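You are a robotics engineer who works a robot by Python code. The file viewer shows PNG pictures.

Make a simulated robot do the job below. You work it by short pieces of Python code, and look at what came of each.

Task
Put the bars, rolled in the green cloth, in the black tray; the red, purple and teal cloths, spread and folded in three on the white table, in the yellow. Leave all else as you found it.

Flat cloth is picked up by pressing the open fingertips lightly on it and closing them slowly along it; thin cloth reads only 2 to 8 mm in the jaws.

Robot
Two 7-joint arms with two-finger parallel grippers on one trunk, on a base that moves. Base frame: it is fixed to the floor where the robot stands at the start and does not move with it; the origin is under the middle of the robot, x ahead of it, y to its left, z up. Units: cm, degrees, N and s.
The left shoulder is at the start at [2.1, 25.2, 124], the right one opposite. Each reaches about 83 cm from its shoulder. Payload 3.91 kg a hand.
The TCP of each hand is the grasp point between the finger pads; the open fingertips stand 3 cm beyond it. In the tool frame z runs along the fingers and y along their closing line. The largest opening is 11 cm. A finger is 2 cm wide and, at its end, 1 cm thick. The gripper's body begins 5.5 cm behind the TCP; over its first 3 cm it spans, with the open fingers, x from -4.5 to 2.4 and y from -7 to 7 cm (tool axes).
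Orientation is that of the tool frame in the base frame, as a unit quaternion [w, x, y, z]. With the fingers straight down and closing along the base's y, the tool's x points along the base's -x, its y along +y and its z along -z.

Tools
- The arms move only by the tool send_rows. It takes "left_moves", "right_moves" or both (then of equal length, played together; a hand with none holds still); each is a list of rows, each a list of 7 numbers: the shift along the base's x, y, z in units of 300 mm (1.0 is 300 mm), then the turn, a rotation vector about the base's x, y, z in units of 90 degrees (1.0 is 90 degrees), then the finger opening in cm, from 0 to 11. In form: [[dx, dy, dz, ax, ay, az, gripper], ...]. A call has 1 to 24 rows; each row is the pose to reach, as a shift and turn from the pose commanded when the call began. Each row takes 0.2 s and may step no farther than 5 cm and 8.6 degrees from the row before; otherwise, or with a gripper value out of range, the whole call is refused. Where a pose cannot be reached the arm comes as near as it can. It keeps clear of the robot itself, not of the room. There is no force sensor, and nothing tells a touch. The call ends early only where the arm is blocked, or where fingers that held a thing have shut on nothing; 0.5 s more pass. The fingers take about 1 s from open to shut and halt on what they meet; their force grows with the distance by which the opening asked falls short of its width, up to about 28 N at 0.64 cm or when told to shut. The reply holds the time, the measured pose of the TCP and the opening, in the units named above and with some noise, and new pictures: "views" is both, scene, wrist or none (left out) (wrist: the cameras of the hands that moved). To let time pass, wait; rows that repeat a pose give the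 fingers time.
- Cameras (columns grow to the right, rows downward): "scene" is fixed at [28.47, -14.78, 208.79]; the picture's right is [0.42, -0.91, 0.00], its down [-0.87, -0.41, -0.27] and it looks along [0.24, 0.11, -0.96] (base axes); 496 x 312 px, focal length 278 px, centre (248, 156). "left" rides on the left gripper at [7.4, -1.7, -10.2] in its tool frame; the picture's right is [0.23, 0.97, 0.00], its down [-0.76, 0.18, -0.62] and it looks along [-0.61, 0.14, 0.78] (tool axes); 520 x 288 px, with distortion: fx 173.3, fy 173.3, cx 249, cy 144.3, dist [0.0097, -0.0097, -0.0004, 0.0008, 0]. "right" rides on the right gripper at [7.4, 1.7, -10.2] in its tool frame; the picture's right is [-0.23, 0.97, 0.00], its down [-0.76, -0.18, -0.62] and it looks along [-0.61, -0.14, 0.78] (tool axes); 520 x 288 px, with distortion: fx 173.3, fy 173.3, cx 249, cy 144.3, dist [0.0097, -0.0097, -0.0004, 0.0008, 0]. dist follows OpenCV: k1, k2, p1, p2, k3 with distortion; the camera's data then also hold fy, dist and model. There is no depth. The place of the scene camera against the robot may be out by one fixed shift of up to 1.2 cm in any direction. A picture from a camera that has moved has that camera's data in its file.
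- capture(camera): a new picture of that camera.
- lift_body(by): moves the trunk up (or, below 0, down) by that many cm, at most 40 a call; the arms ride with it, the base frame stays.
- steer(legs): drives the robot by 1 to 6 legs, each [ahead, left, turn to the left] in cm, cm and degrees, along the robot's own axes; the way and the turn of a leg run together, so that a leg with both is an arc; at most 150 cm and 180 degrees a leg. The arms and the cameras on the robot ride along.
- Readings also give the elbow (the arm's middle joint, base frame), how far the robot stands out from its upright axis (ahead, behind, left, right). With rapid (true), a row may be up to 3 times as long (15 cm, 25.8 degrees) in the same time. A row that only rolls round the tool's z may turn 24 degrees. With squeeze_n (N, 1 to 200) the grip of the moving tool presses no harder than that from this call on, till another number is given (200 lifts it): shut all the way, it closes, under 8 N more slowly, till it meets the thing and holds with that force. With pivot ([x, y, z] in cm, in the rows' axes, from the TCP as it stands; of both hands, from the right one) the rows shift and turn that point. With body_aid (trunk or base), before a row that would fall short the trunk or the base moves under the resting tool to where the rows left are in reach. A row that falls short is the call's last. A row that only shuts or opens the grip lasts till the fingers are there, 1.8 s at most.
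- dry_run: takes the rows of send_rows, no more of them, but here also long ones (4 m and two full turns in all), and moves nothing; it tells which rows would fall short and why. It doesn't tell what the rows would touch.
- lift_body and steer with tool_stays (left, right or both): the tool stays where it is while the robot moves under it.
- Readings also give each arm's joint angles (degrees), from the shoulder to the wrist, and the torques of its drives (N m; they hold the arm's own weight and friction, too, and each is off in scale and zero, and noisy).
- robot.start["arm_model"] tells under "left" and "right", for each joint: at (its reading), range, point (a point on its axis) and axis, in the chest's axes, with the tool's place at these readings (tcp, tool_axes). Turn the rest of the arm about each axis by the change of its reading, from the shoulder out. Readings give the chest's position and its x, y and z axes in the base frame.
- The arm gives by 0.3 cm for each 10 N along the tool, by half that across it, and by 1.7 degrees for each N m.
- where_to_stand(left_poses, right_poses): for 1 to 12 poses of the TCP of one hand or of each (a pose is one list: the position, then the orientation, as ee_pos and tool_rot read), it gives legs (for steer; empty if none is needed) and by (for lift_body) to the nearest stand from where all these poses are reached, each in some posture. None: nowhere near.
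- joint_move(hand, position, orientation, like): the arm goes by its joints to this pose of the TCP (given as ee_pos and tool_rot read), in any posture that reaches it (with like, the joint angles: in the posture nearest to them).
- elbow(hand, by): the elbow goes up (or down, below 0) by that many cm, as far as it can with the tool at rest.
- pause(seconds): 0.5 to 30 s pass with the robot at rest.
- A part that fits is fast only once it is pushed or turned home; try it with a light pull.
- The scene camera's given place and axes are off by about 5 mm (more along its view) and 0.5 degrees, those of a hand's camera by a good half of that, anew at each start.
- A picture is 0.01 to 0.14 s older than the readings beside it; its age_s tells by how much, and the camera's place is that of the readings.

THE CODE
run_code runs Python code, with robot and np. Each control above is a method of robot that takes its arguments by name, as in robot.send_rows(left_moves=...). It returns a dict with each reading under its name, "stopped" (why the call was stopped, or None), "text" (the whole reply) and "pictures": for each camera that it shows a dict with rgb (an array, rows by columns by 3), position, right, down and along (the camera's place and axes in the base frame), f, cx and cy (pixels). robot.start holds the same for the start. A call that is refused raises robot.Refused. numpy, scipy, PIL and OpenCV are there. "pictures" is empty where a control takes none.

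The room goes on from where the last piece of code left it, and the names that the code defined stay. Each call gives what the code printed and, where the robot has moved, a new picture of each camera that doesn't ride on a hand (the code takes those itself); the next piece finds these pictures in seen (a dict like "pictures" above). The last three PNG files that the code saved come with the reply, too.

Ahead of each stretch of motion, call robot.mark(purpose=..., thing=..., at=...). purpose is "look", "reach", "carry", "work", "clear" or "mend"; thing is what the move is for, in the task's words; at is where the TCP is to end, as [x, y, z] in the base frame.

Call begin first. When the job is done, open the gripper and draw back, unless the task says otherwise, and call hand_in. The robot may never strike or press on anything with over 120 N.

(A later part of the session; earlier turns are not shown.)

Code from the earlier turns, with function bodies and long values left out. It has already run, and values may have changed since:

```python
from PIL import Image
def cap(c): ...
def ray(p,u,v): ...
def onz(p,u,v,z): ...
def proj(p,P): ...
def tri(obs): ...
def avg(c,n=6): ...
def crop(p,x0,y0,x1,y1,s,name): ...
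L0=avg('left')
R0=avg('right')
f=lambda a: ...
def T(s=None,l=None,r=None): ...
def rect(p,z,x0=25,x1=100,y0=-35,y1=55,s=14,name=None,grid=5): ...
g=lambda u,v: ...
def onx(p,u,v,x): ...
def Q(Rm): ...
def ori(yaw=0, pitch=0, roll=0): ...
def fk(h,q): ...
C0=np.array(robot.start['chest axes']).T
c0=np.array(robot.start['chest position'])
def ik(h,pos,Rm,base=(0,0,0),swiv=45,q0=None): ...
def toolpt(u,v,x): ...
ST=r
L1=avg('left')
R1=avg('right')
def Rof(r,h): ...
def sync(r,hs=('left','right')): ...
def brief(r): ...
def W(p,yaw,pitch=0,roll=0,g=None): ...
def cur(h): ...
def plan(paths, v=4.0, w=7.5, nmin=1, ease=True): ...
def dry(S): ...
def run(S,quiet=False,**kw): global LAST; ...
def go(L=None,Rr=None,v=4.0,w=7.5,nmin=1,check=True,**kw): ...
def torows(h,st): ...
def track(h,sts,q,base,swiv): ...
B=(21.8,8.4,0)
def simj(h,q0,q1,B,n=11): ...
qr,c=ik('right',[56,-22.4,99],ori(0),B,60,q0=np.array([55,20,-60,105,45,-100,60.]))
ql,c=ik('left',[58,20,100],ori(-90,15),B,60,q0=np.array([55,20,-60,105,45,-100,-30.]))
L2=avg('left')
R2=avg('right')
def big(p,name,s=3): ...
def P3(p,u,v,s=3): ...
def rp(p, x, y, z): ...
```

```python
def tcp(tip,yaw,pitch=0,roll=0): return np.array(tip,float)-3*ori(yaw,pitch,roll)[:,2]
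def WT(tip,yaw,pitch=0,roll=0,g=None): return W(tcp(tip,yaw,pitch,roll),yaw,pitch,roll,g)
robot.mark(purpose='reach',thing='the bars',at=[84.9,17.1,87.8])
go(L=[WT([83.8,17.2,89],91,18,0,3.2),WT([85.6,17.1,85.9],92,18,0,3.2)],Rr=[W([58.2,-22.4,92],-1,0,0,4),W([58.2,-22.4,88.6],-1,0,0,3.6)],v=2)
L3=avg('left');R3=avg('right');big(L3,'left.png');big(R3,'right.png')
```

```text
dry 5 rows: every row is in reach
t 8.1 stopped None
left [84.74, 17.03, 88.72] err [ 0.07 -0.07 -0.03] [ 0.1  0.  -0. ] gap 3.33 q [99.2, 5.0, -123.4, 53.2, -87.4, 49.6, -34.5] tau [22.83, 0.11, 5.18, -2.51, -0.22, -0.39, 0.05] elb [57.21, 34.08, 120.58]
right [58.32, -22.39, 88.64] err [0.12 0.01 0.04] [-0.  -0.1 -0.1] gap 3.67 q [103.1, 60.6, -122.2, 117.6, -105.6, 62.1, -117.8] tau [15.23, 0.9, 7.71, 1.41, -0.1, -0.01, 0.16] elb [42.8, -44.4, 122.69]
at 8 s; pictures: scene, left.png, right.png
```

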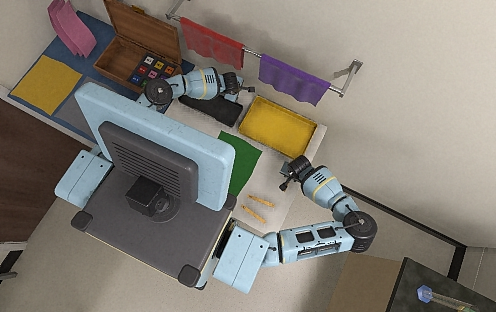

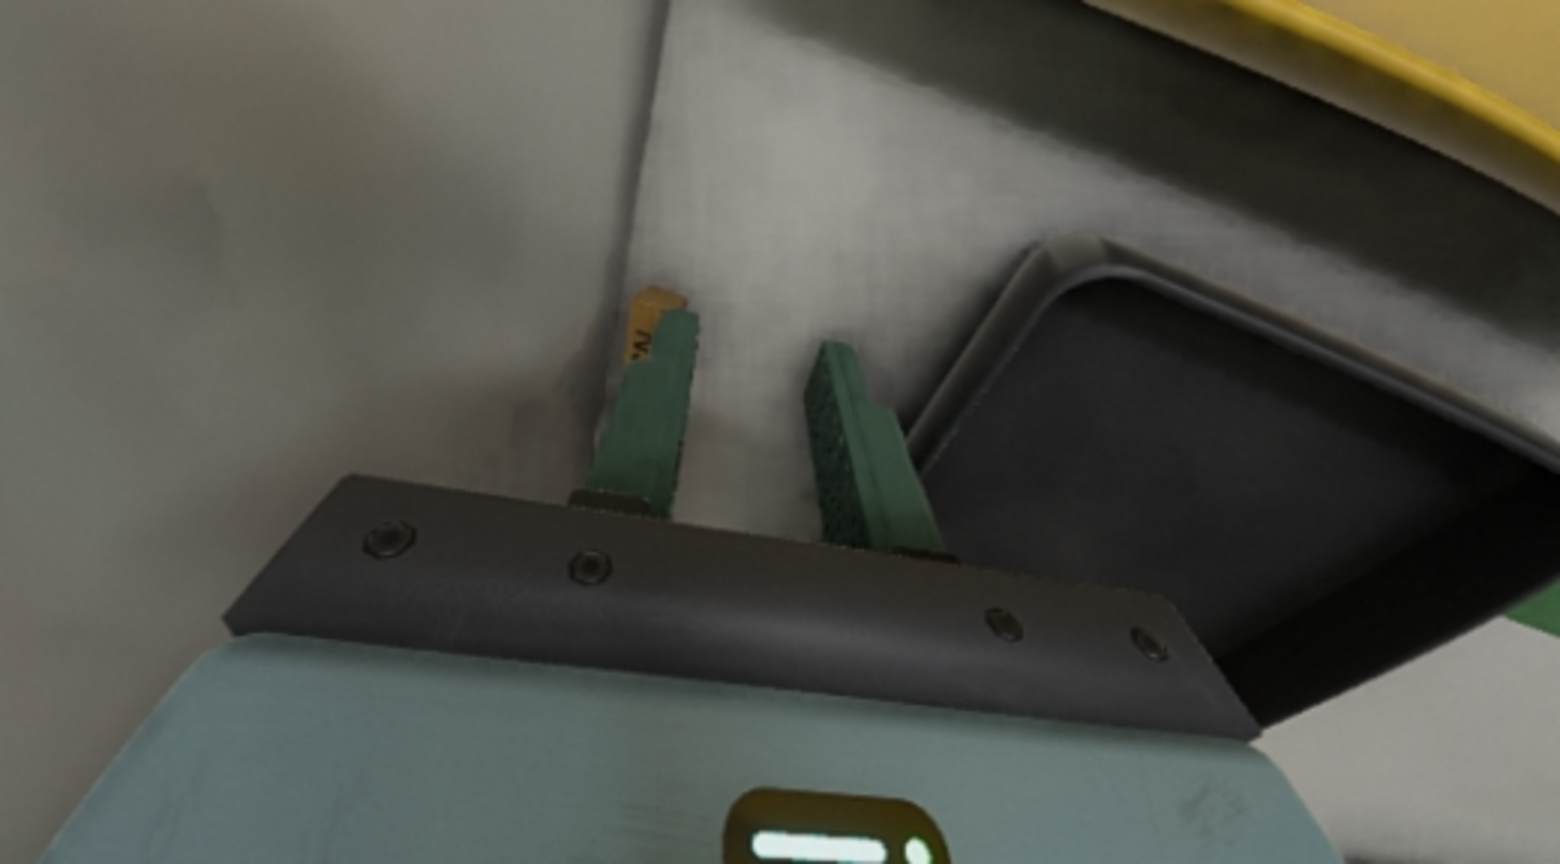

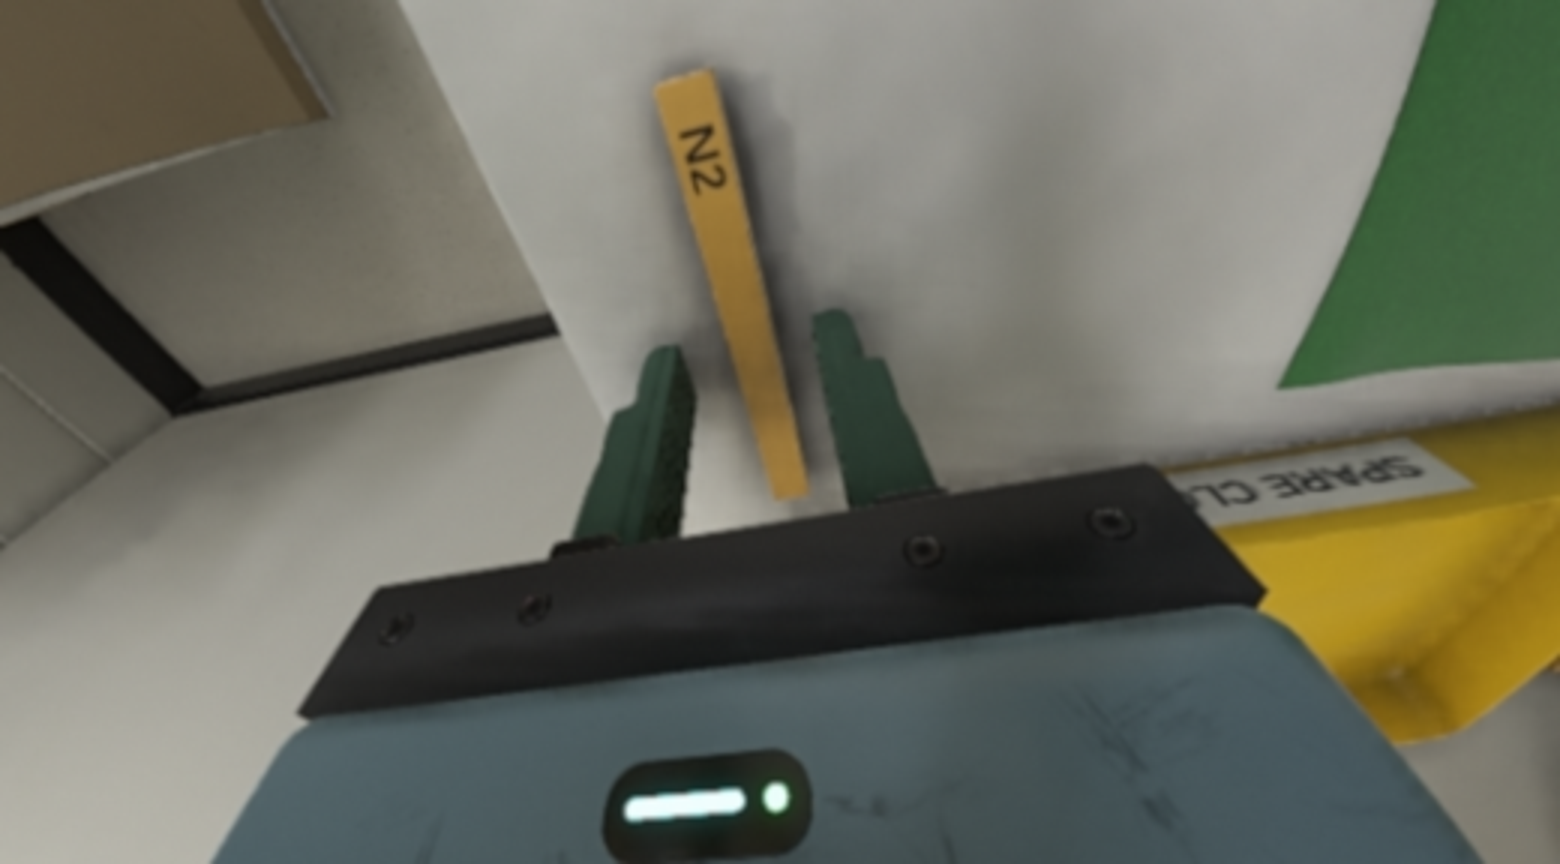

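```python
print({k:v for k,v in L3.items() if k!='rgb'});print({k:v for k,v in L2.items() if k!='rgb'})
print(proj(L3,[[86.3,10.5,85.2],[85.8,23.5,85.2],[80,12,86.5]])*3)
print([onz(*P3(L3,*a),85.2).round(2) for a in[(635,298),(652,287),(686,297),(640,345)]])
for a,b in[((688,62),(655,90)),((726,54),(710,69)),((766,396),(776,499)),((791,392),(807,494))]:
    print(tri([P3(R2,*a),P3(R3,*b)]))
print('green',tri([P3(R2,1153,311),P3(R3,1279,388)]))
L3=avg('left');big(L3,'left.png');rect(L3,85,70,100,0,30,36,'right.png',2)
S2=avg('scene');crop(S2,170,50,290,140,10,'s.png')
```

```text
{'position': array([83.44,  9.75, 99.11]), 'right': array([-0.9185, -0.261 , -0.2971]), 'down': array([-0.3859,  0.7555,  0.5295]), 'along': array([ 0.0864,  0.601 , -0.7946]), 'f': 173.3, 'cx': 249.0, 'cy': 144.3, 'fy': 173.3, 'dist': array([ 0.0097, -0.0097, -0.0004,  0.0008,  0.    ]), 'model': 'radial', 'age_s': 0.1}
{'position': array([ 77.89,  10.09, 105.41]), 'right': array([-0.9373, -0.2268, -0.2648]), 'down': array([-0.3399,  0.7637,  0.5488]), 'along': array([ 0.0777,  0.6044, -0.7929]), 'f': 173.3, 'cx': 249.0, 'cy': 144.3, 'fy': 173.3, 'dist': array([ 0.0097, -0.0097, -0.0004,  0.0008,  0.    ]), 'model': 'radial', 'age_s': 0.107}
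[[ 805.33435781   82.07556827]
 [ 703.76348413  489.1451555 ]
 [1044.86599171  260.87259827]]
[array([89.64, 17.13, 85.2 ]), array([89.15, 16.57, 85.2 ]), array([88.04, 16.46, 85.2 ]), array([89.24, 18.64, 85.2 ])]
(array([ 51.65, -22.81,  85.74]), [0.0, 0.0])
(array([ 51.78, -21.78,  82.84]), [0.05, 0.05])
(array([ 64.34, -23.02,  85.57]), [0.03, 0.03])
(array([ 64.4 , -21.88,  85.54]), [0.02, 0.02])
green (array([64.5 , -6.13, 84.48]), [0.05, 0.05])
at 8 s; pictures: left.png, right.png, s.png
```

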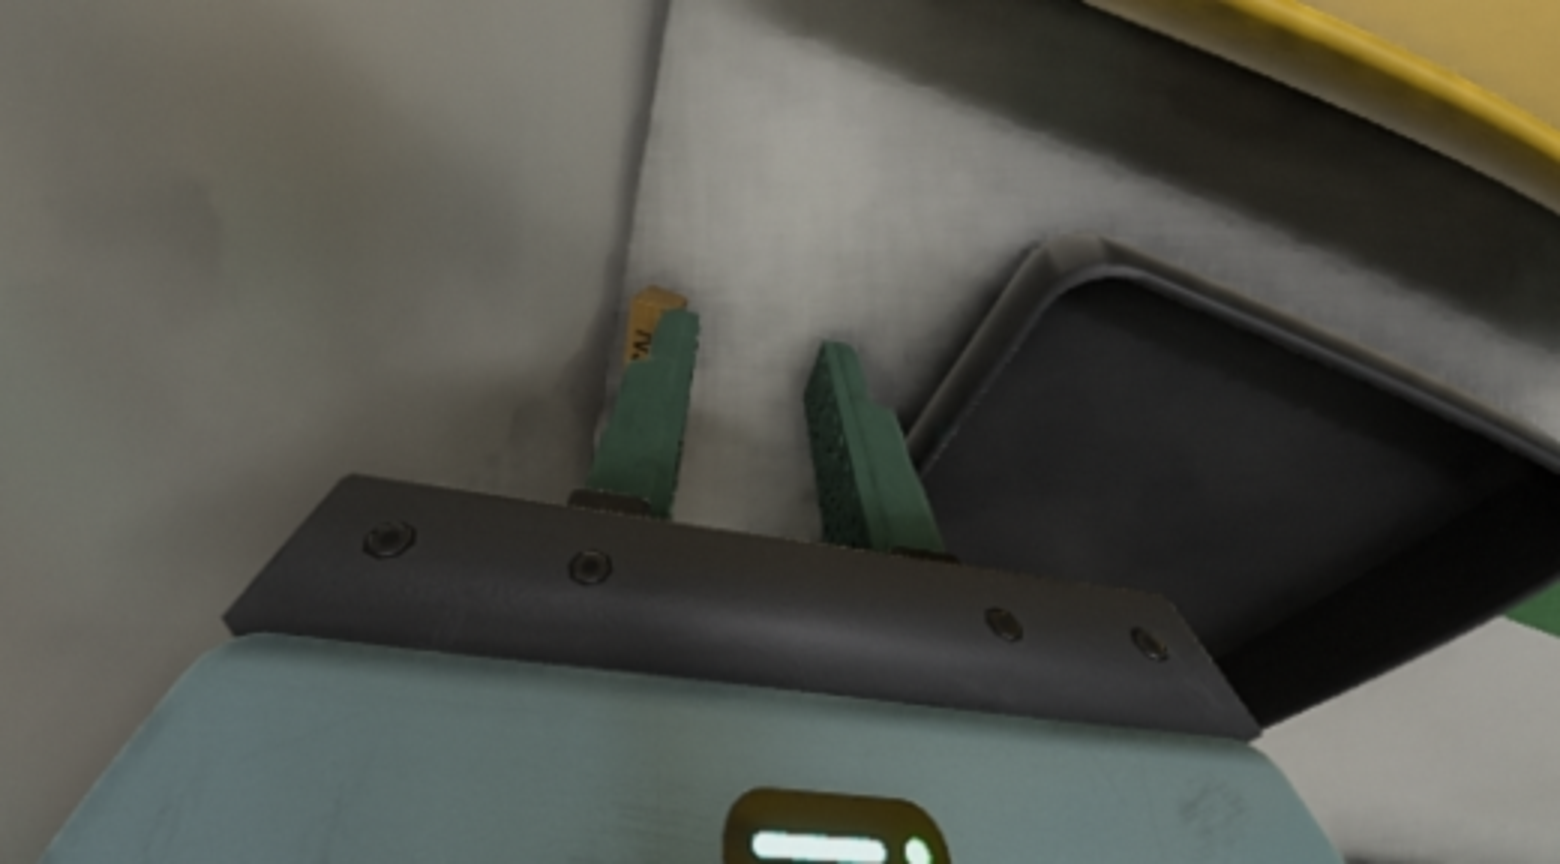

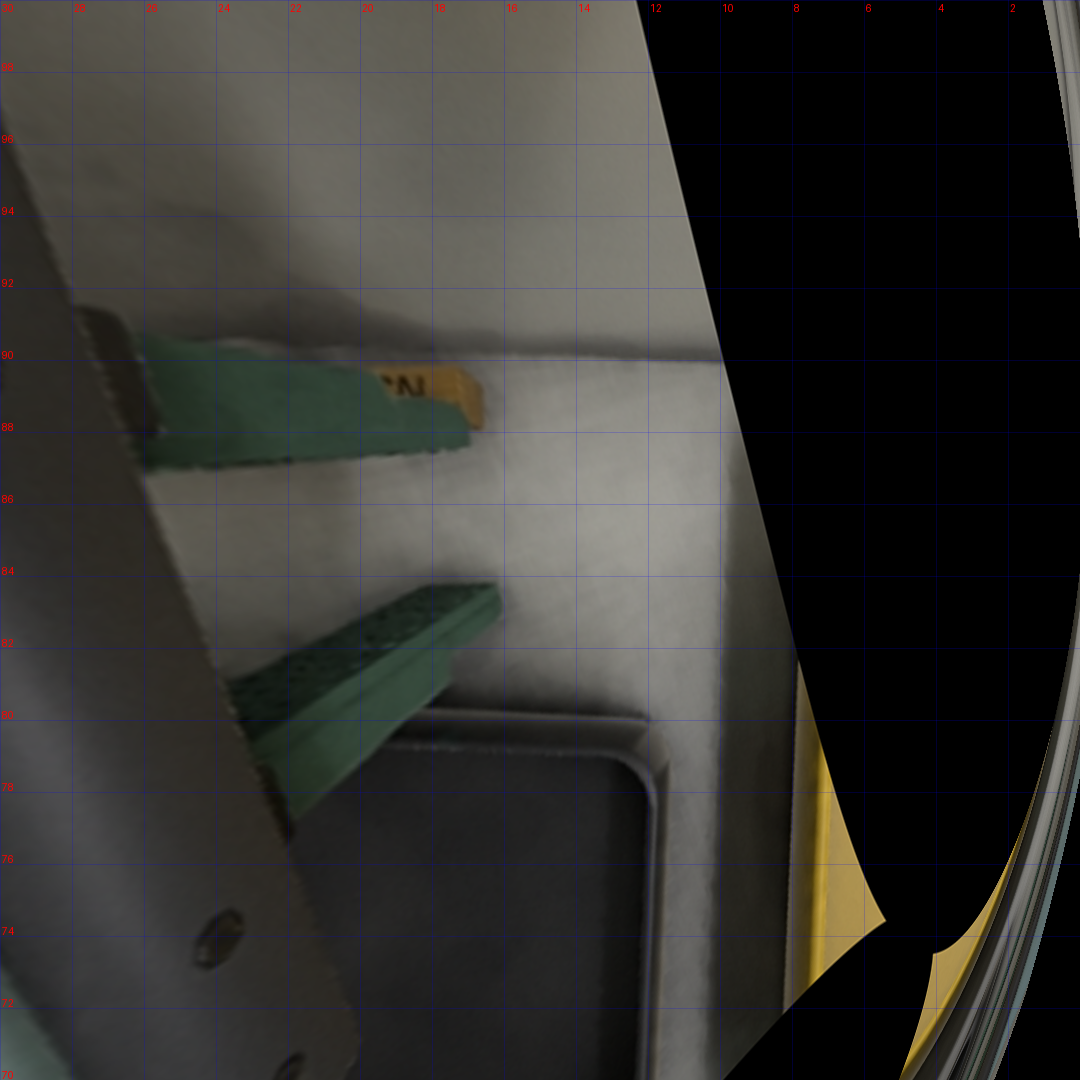

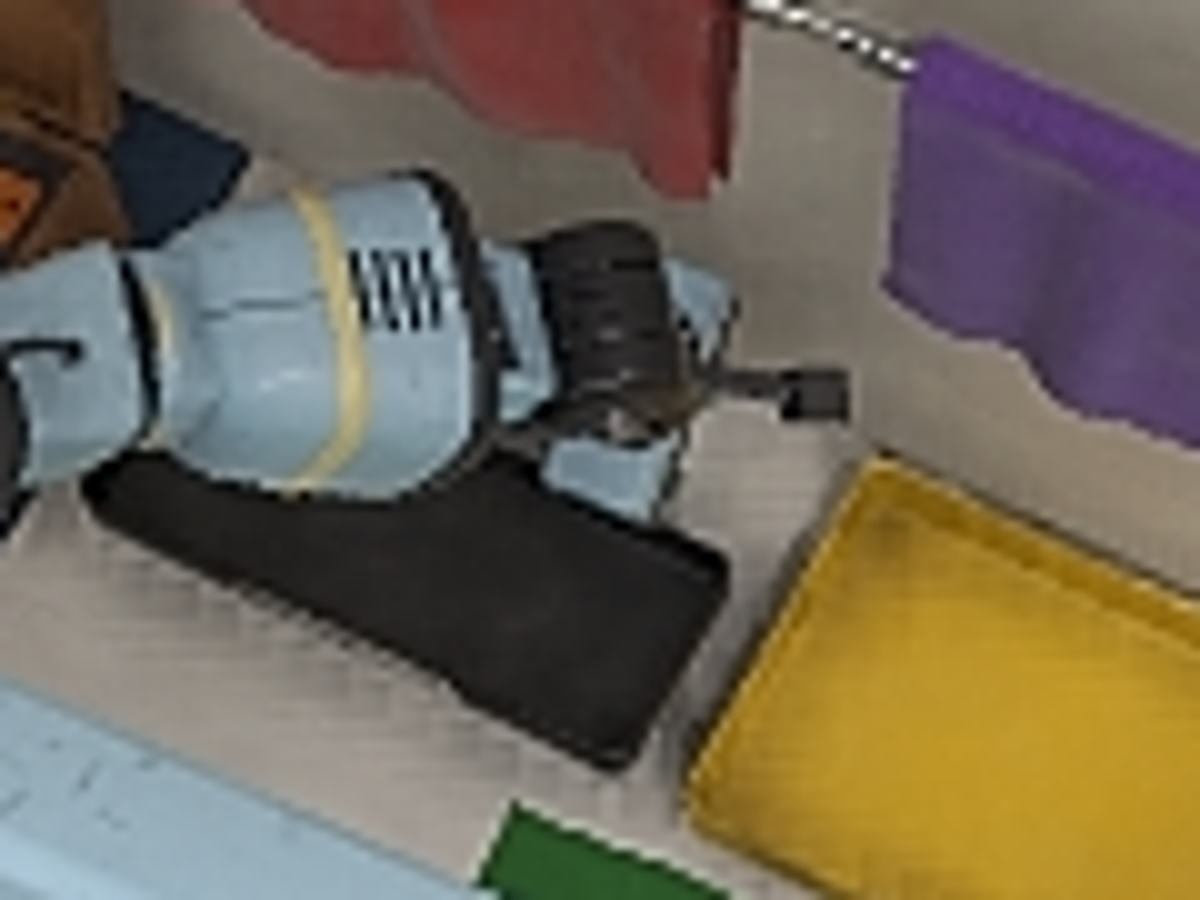

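```python
def grip(l=None,r=None,**kw):
    S={}
    for h,g in(('left',l),('right',r)):
        if g is not None:
            x=cur(h);x[6]=g;S[h]=x[None]
    return run(S,**kw)
robot.mark(purpose='reach',thing='bar N2',at=[58.05,-22.35,87.7])
go(Rr=[W([58.05,-22.35,87.7],-1,0,0,2.6)],v=1,quiet=True)
grip(r=0)
robot.mark(purpose='carry',thing='bar N2 to the green cloth (left hand over bar N3)',at=[55.4,5.2,90])
go(L=[WT([85.3,17.6,88.3],91,21,0,2.5),WT([87,21.5,89.5],90,30,0,1),WT([88.6,23.2,88.2],89,35,0,0)],
   Rr=[W([57.9,-21,91],-8,0,0,0),W([56.5,-6,94],-62),W([55.4,5.2,90],-92.5)],v=3)
L4=avg('left');R4=avg('right');big(L4,'left.png');big(R4,'right.png')
```

```text
dry 1 rows: every row is in reach
t 9.4 stopped None
left [84.73, 17.06, 88.72] err [ 0.06 -0.04 -0.03] [-0.  -0.1  0. ] gap 3.33 q [99.2, 5.0, -123.4, 53.4, -87.4, 49.6, -34.4] tau [23.07, -0.28, 5.37, -2.69, -0.14, -0.31, 0.0] elb [57.19, 34.2, 120.61]
right [58.13, -22.34, 87.75] err [0.08 0.01 0.05] [ 0.   0.  -0.3] gap 1.15 q [101.9, 60.1, -122.5, 117.2, -106.7, 61.2, -117.2] tau [15.36, 0.77, 8.38, 1.01, -0.05, 0.04, -0.02] elb [43.01, -44.3, 122.3]
dry 14 rows: every row is in reach
t 12.7 stopped None
left [86.99, 23.2, 90.63] err [ 0.11  0.   -0.03] [-0.1  0.2  0. ] gap 0.0 q [102.1, 16.7, -125.1, 69.2, -117.5, 40.3, -14.4] tau [21.92, -0.6, 6.28, -2.19, -0.35, -0.29, 0.04] elb [56.5, 40.89, 122.19]
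right [55.5, 5.18, 89.99] err [ 0.1  -0.02 -0.01] [ 0.2 -0.  -0.1] gap 1.15 q [92.7, 18.5, -107.0, 111.3, -106.3, 74.8, 9.2] tau [18.85, 0.1, 9.17, 1.89, 0.02, -0.02, -0.02] elb [56.01, -24.5, 117.71]
at 13 s; pictures: scene, left.png, right.png
```

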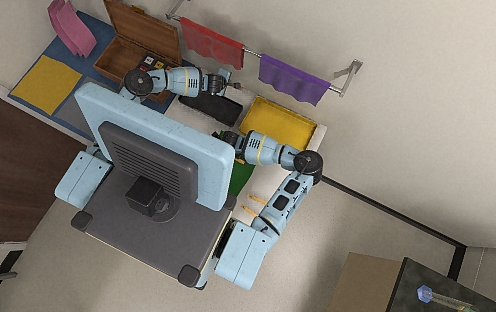

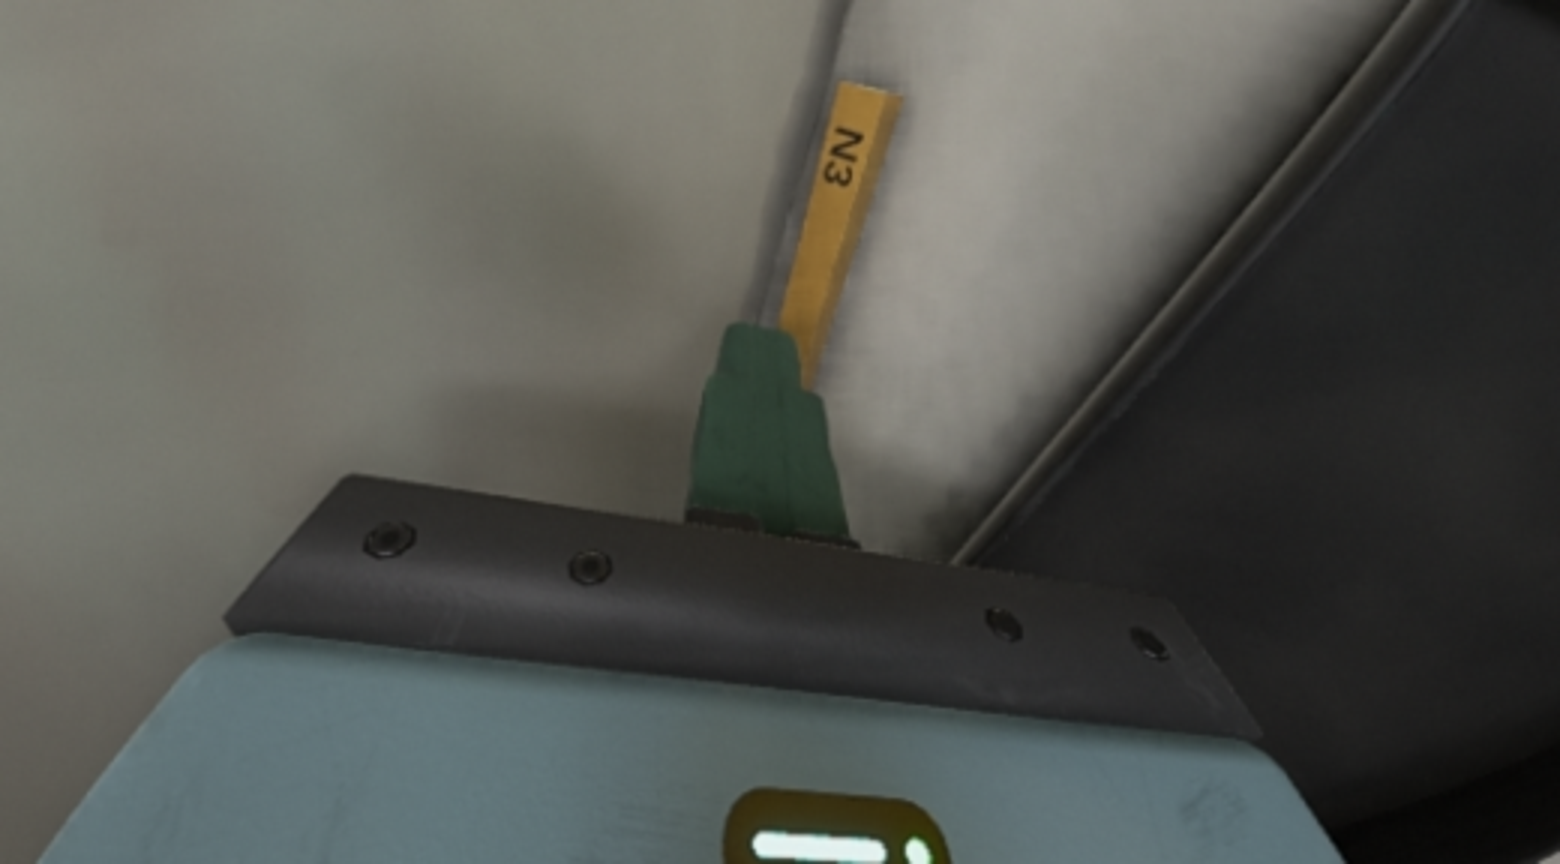

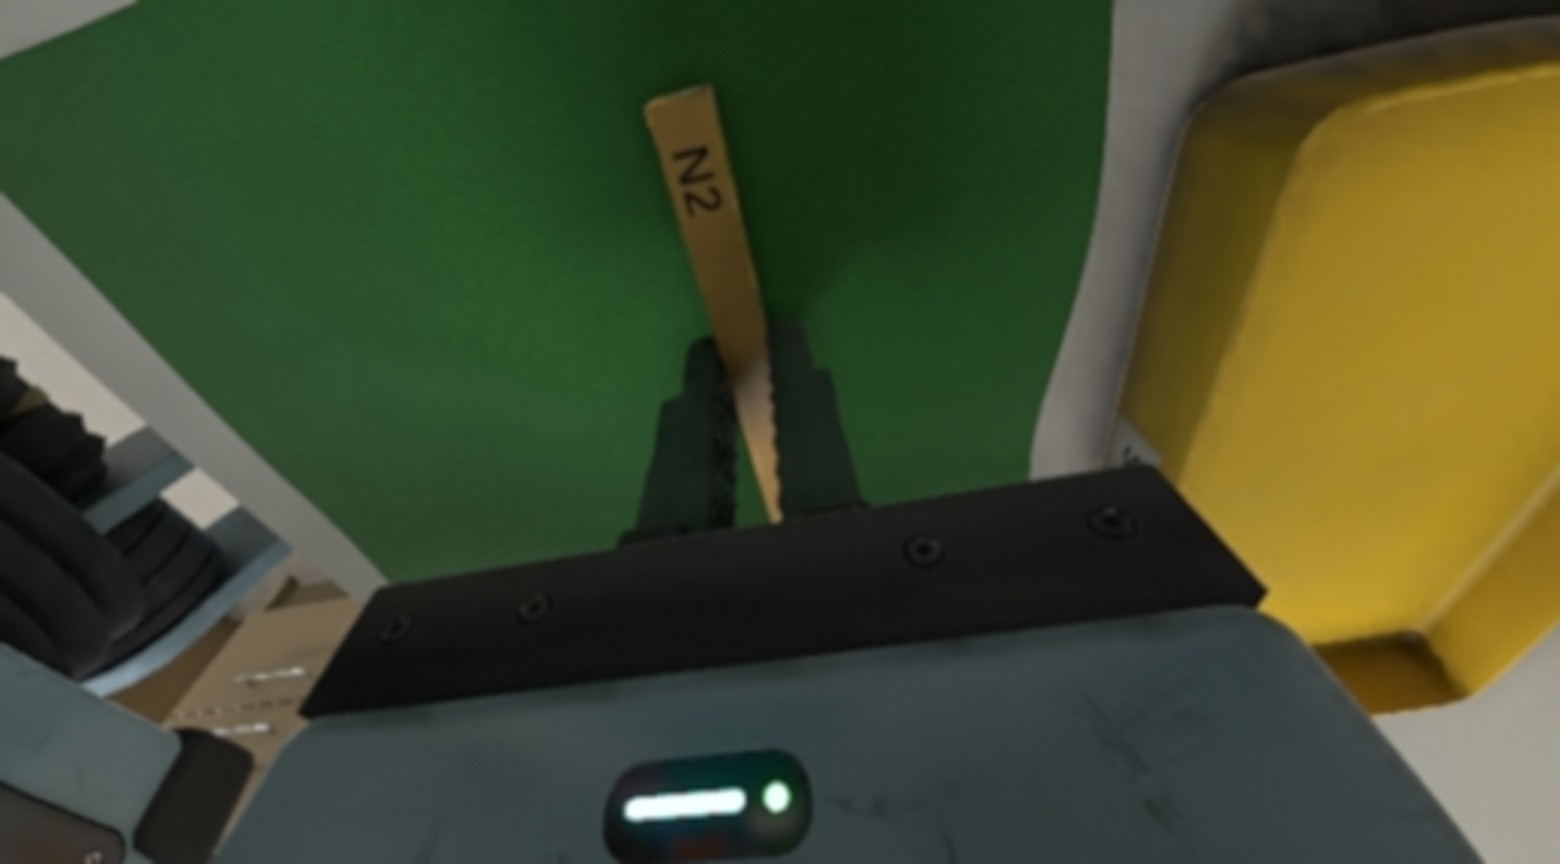

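```python
print(tri([P3(L3,635,298),P3(L4,840,81)]))
print(tri([P3(L3,686,297),P3(L4,901,97)]))
for z in(85.4,85.8,86.2):print(z,[onz(*P3(L4,*a),z).round(2) for a in[(840,81),(888,92),(780,320),(812,330)]])
for z in(84.2,84.6,85):print(z,[onz(*P3(L4,*a),z).round(2) for a in[(901,97),(818,370),(848,10),(757,318)]],[onz(*P3(L3,*a),z).round(2) for a in[(668,10),(625,270)]],[onz(*P3(L2,*a),z).round(2) for a in[(573,10),(562,250)]])
crop(L4,220,0,330,140,9,'left.png');crop(L3,180,70,260,150,12,'right.png')
```

```text
(array([89.05, 16.49, 86.36]), [0.06, 0.06])
(array([87.99, 16.51, 85.04]), [0.11, 0.11])
85.4 [array([89.45, 16.53, 85.4 ]), array([88.1 , 16.47, 85.4 ]), array([89.27, 23.23, 85.4 ]), array([88.08, 23.03, 85.4 ])]
85.8 [array([89.25, 16.51, 85.8 ]), array([87.95, 16.45, 85.8 ]), array([89.08, 23.02, 85.8 ]), array([87.92, 22.83, 85.8 ])]
86.2 [array([89.06, 16.5 , 86.2 ]), array([87.79, 16.43, 86.2 ]), array([88.9 , 22.82, 86.2 ]), array([87.77, 22.64, 86.2 ])]
84.2 [array([88.18, 16.54, 84.2 ]), array([87.85, 24.91, 84.2 ]), array([90.34, 15.09, 84.2 ]), array([90.76, 24.18, 84.2 ])] [array([90.29, 10.09, 84.2 ]), array([90.55, 16.86, 84.2 ])] [array([90.24, 11.19, 84.2 ]), array([90.56, 19.98, 84.2 ])]
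84.6 [array([88.03, 16.52, 84.6 ]), array([87.71, 24.68, 84.6 ]), array([90.14, 15.11, 84.6 ]), array([90.55, 23.97, 84.6 ])] [array([90.1 , 10.08, 84.6 ]), array([90.36, 16.67, 84.6 ])] [array([90.01, 11.16, 84.6 ]), array([90.32, 19.79, 84.6 ])]
85 [array([87.89, 16.5 , 85.  ]), array([87.57, 24.45, 85.  ]), array([89.94, 15.12, 85.  ]), array([90.34, 23.76, 85.  ])] [array([89.92, 10.07, 85.  ]), array([90.17, 16.48, 85.  ])] [array([89.77, 11.14, 85.  ]), array([90.08, 19.6 , 85.  ])]
at 13 s; pictures: left.png, right.png
```

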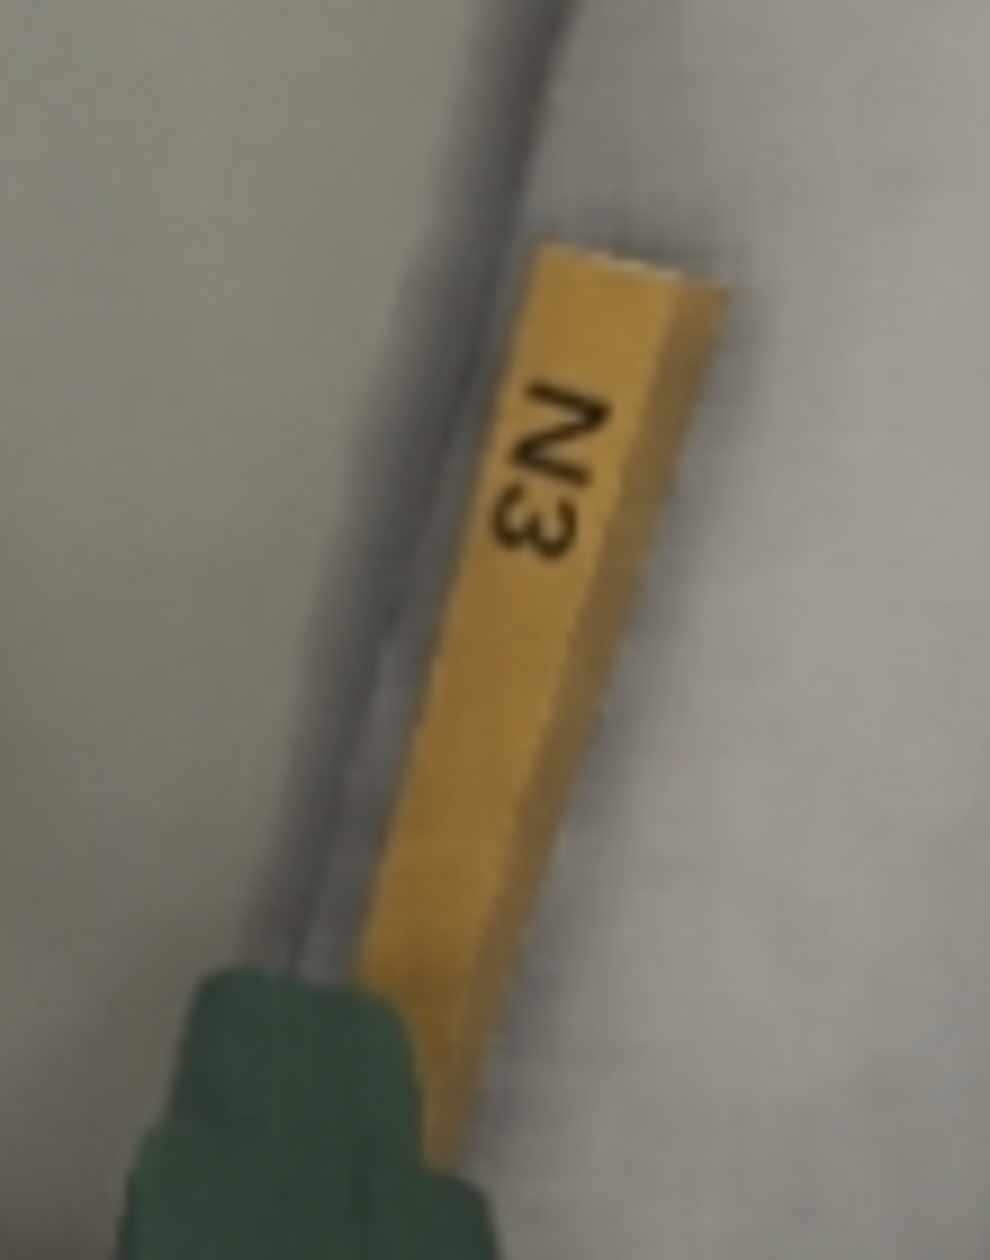

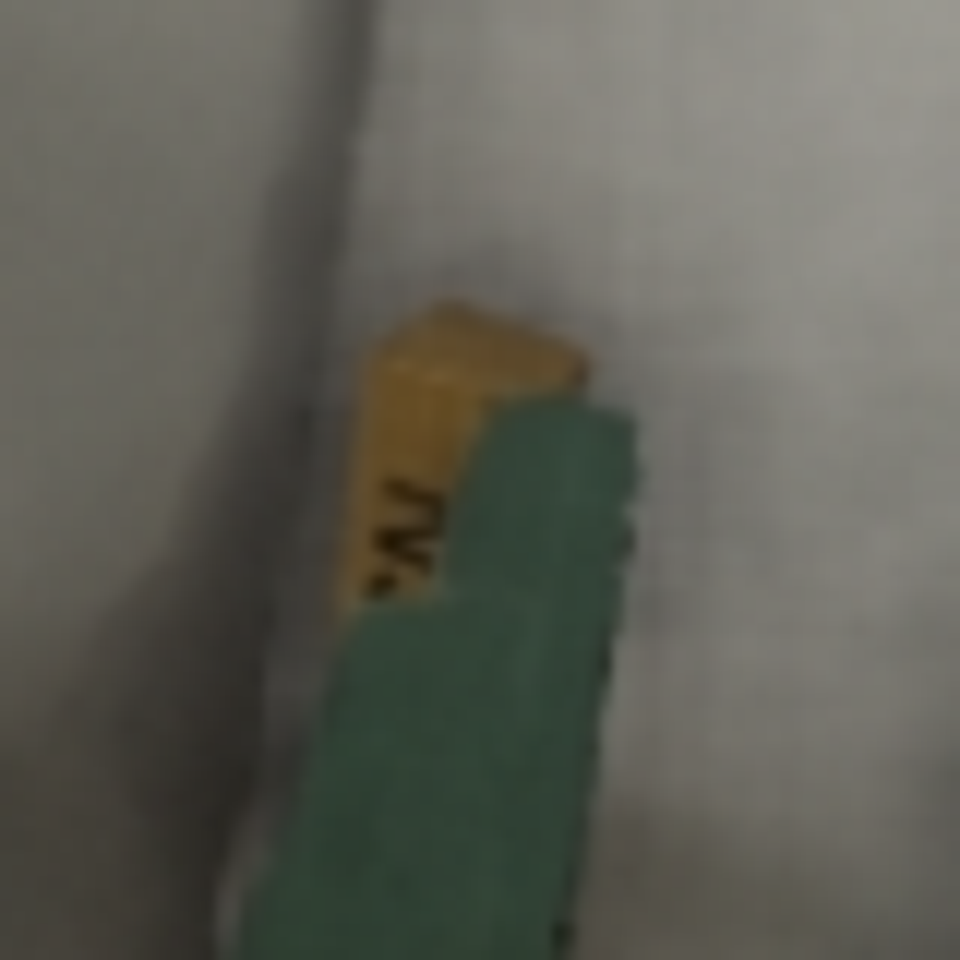

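```python
robot.mark(purpose='carry',thing='bar N2 onto the green cloth',at=[55.4,5.2,88])
go(Rr=[W([55.4,5.2,88.0],-92.5)],v=1)
grip(r=2.2,quiet=True)
robot.mark(purpose='mend',thing='bar N3, to draw it off the wall',at=list(tcp([89.1,23,86.4],90,35)))
go(L=[WT([89.1,23,87.2],90,35),WT([89.1,23,86.4],90,35)],Rr=[W([55.4,5.0,91],-92.5),W([54,-3,95],-92.5,0,0,4)],v=2.5)
L5=avg('left');R5=avg('right');big(L5,'left.png');big(R5,'right.png')
```

```text
dry 2 rows: every row is in reach
t 13.5 stopped None
left [86.98, 23.18, 90.65] err [ 0.1  -0.02 -0.01] [-0.1  0.1 -0.1] gap 0.0 q [102.1, 16.6, -125.1, 69.3, -117.5, 40.3, -14.4] tau [22.07, -0.17, 6.48, -2.43, -0.29, -0.29, 0.02] elb [56.5, 40.89, 122.19]
right [55.5, 5.23, 88.01] err [0.1  0.03 0.01] [ 0.1 -0.1  0.1] gap 1.15 q [90.8, 17.9, -108.4, 109.5, -108.5, 73.5, 8.9] tau [19.16, -0.31, 8.68, 1.61, -0.14, -0.01, 0.09] elb [55.8, -24.18, 116.61]
dry 5 rows: every row is in reach
t 15.5 stopped None
left [87.47, 22.94, 89.0] err [ 0.09 -0.06  0.14] [-0.  -0.2  0. ] gap 0.0 q [99.4, 14.9, -124.9, 65.1, -118.0, 38.8, -14.2] tau [20.19, 0.16, 5.28, -1.77, -0.15, -0.09, 0.04] elb [56.5, 40.0, 120.66]
right [54.07, -3.01, 95.01] err [ 0.07 -0.01  0.01] [ 0.3 -0.2  0.1] gap 4.06 q [98.7, 34.3, -106.1, 126.0, -103.3, 77.0, 6.4] tau [17.25, 0.31, 8.45, 1.08, 0.04, 0.16, 0.05] elb [53.19, -32.99, 121.51]
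at 15 s; pictures: scene, left.png, right.png
```

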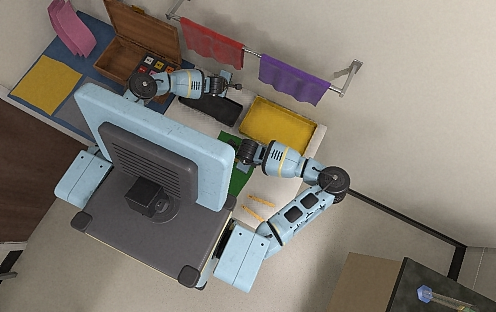

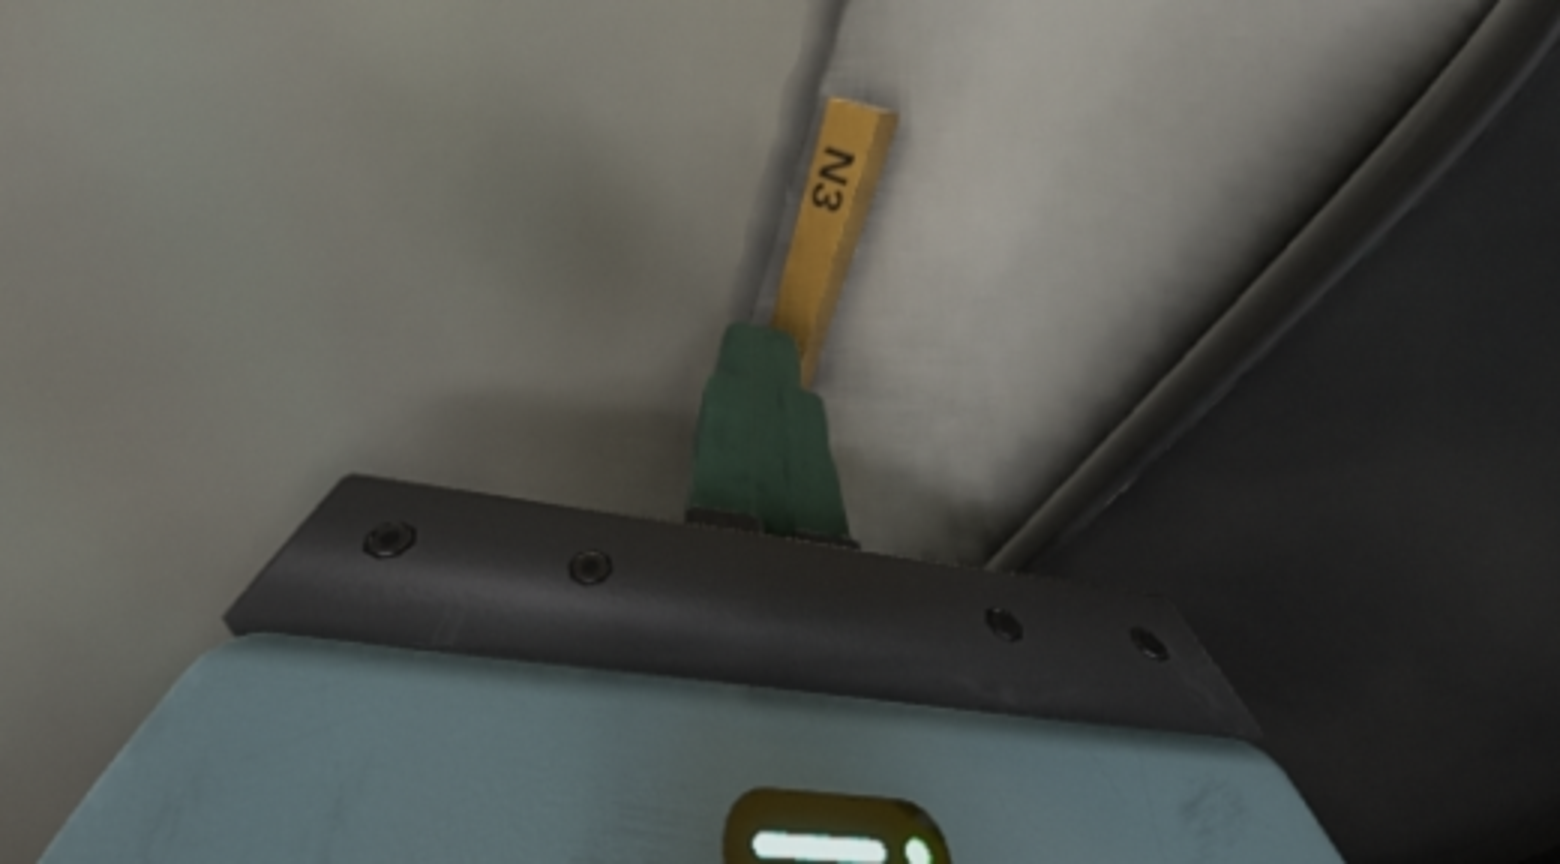

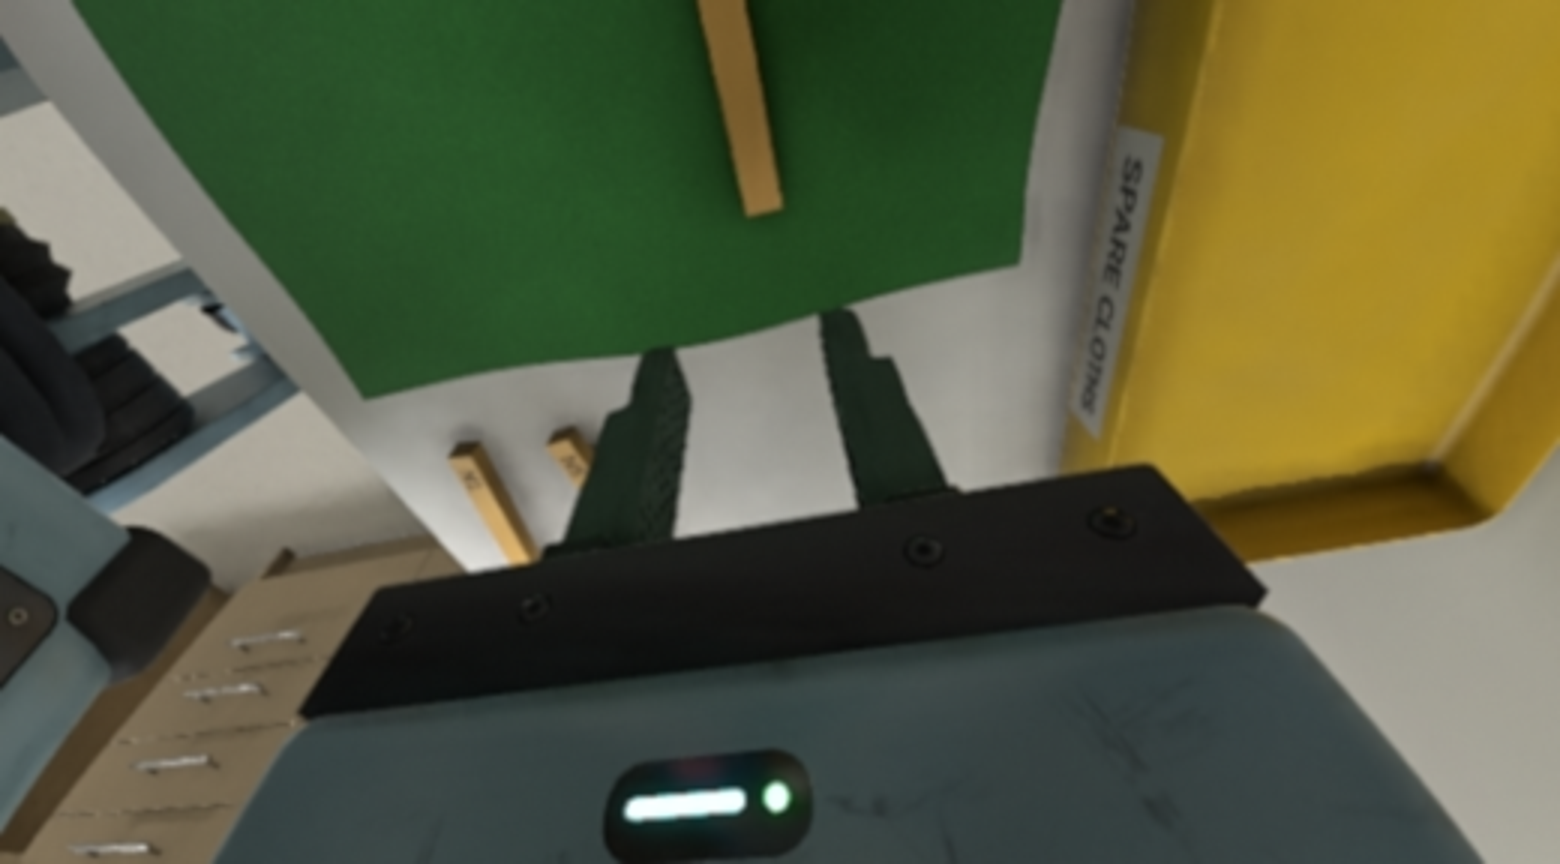

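```python
robot.mark(purpose='mend',thing='bar N3, to draw it off the wall',at=list(tcp([85.5,23,86.3],90,35)))
go(L=[WT([88.8,23,86.33],90,35),WT([85.5,23,86.3],90,35)],v=.7)
L5=avg('left');big(L5,'left.png')
```

```text
dry 6 rows: every row is in reach
t 16.9 stopped None
left [83.97, 22.89, 88.95] err [ 0.19 -0.11  0.19] [-0.1 -0.3 -0.1] gap 0.0 q [101.1, 18.9, -125.3, 76.7, -126.5, 42.6, -4.3] tau [18.6, -0.15, 5.38, -1.07, 0.21, -0.14, -0.04] elb [56.11, 42.2, 121.7]
right [54.07, -2.96, 94.98] err [ 0.07  0.04 -0.02] [ 0.2 -0.   0.1] gap 4.06 q [98.7, 34.1, -106.1, 125.9, -103.2, 77.1, 6.4] tau [18.27, 0.81, 8.18, 1.16, -0.09, 0.02, 0.07] elb [53.2, -32.9, 121.49]
at 17 s; pictures: scene, left.png
```

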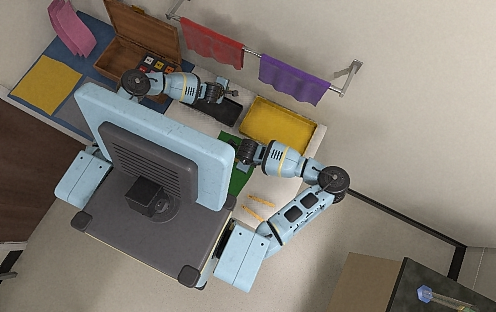

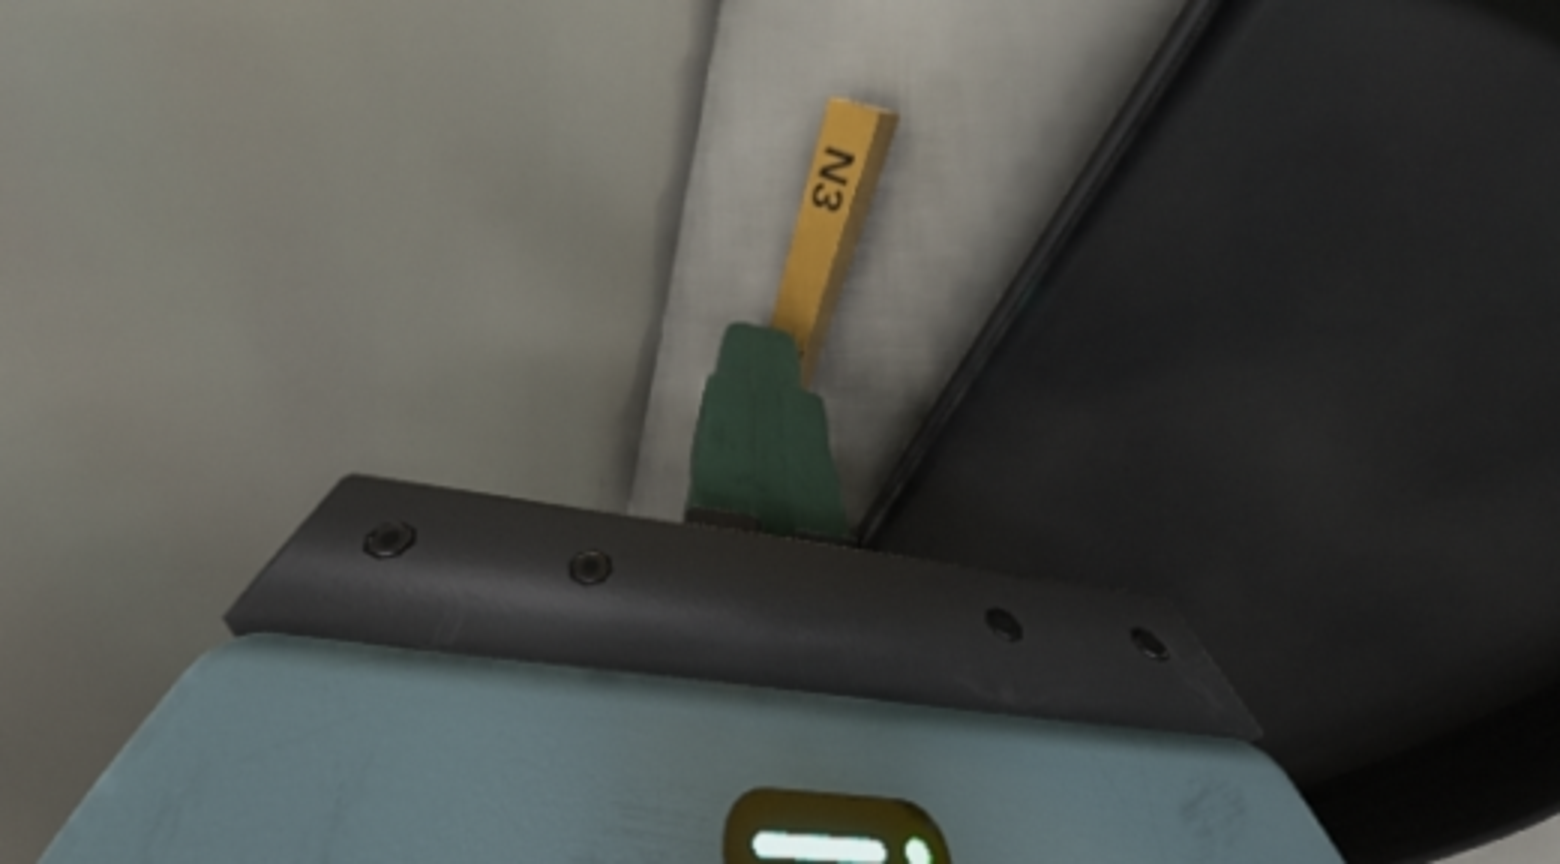

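```python
robot.mark(purpose='reach',thing='bar N3',at=list(tcp([84.75,23,85.35],91,10)))
go(L=[WT([85.5,23,87.8],90,30,0,.6),WT([84.7,23,87.6],91,14,0,2.8),WT([84.7,23,87.0],91,10,0,2.8)],v=1.2,w=6)
L6=avg('left');big(L6,'left.png')
```

```text
dry 5 rows: every row is in reach
t 18.4 stopped None
left [84.21, 22.94, 89.95] err [ 0.03 -0.06 -0.  ] [-0.2 -0.1  0.1] gap 2.83 q [98.1, 12.5, -116.0, 53.0, -83.7, 58.4, -47.2] tau [22.25, -0.71, 6.18, -2.41, 0.03, -0.19, -0.04] elb [56.79, 38.31, 120.4]
right [54.09, -2.95, 95.01] err [0.09 0.05 0.01] [ 0.2 -0.   0.1] gap 4.06 q [98.8, 34.1, -106.1, 125.9, -103.2, 77.1, 6.5] tau [17.73, 0.98, 8.31, 1.33, -0.08, -0.01, 0.03] elb [53.2, -32.9, 121.49]
at 18 s; pictures: scene, left.png
```

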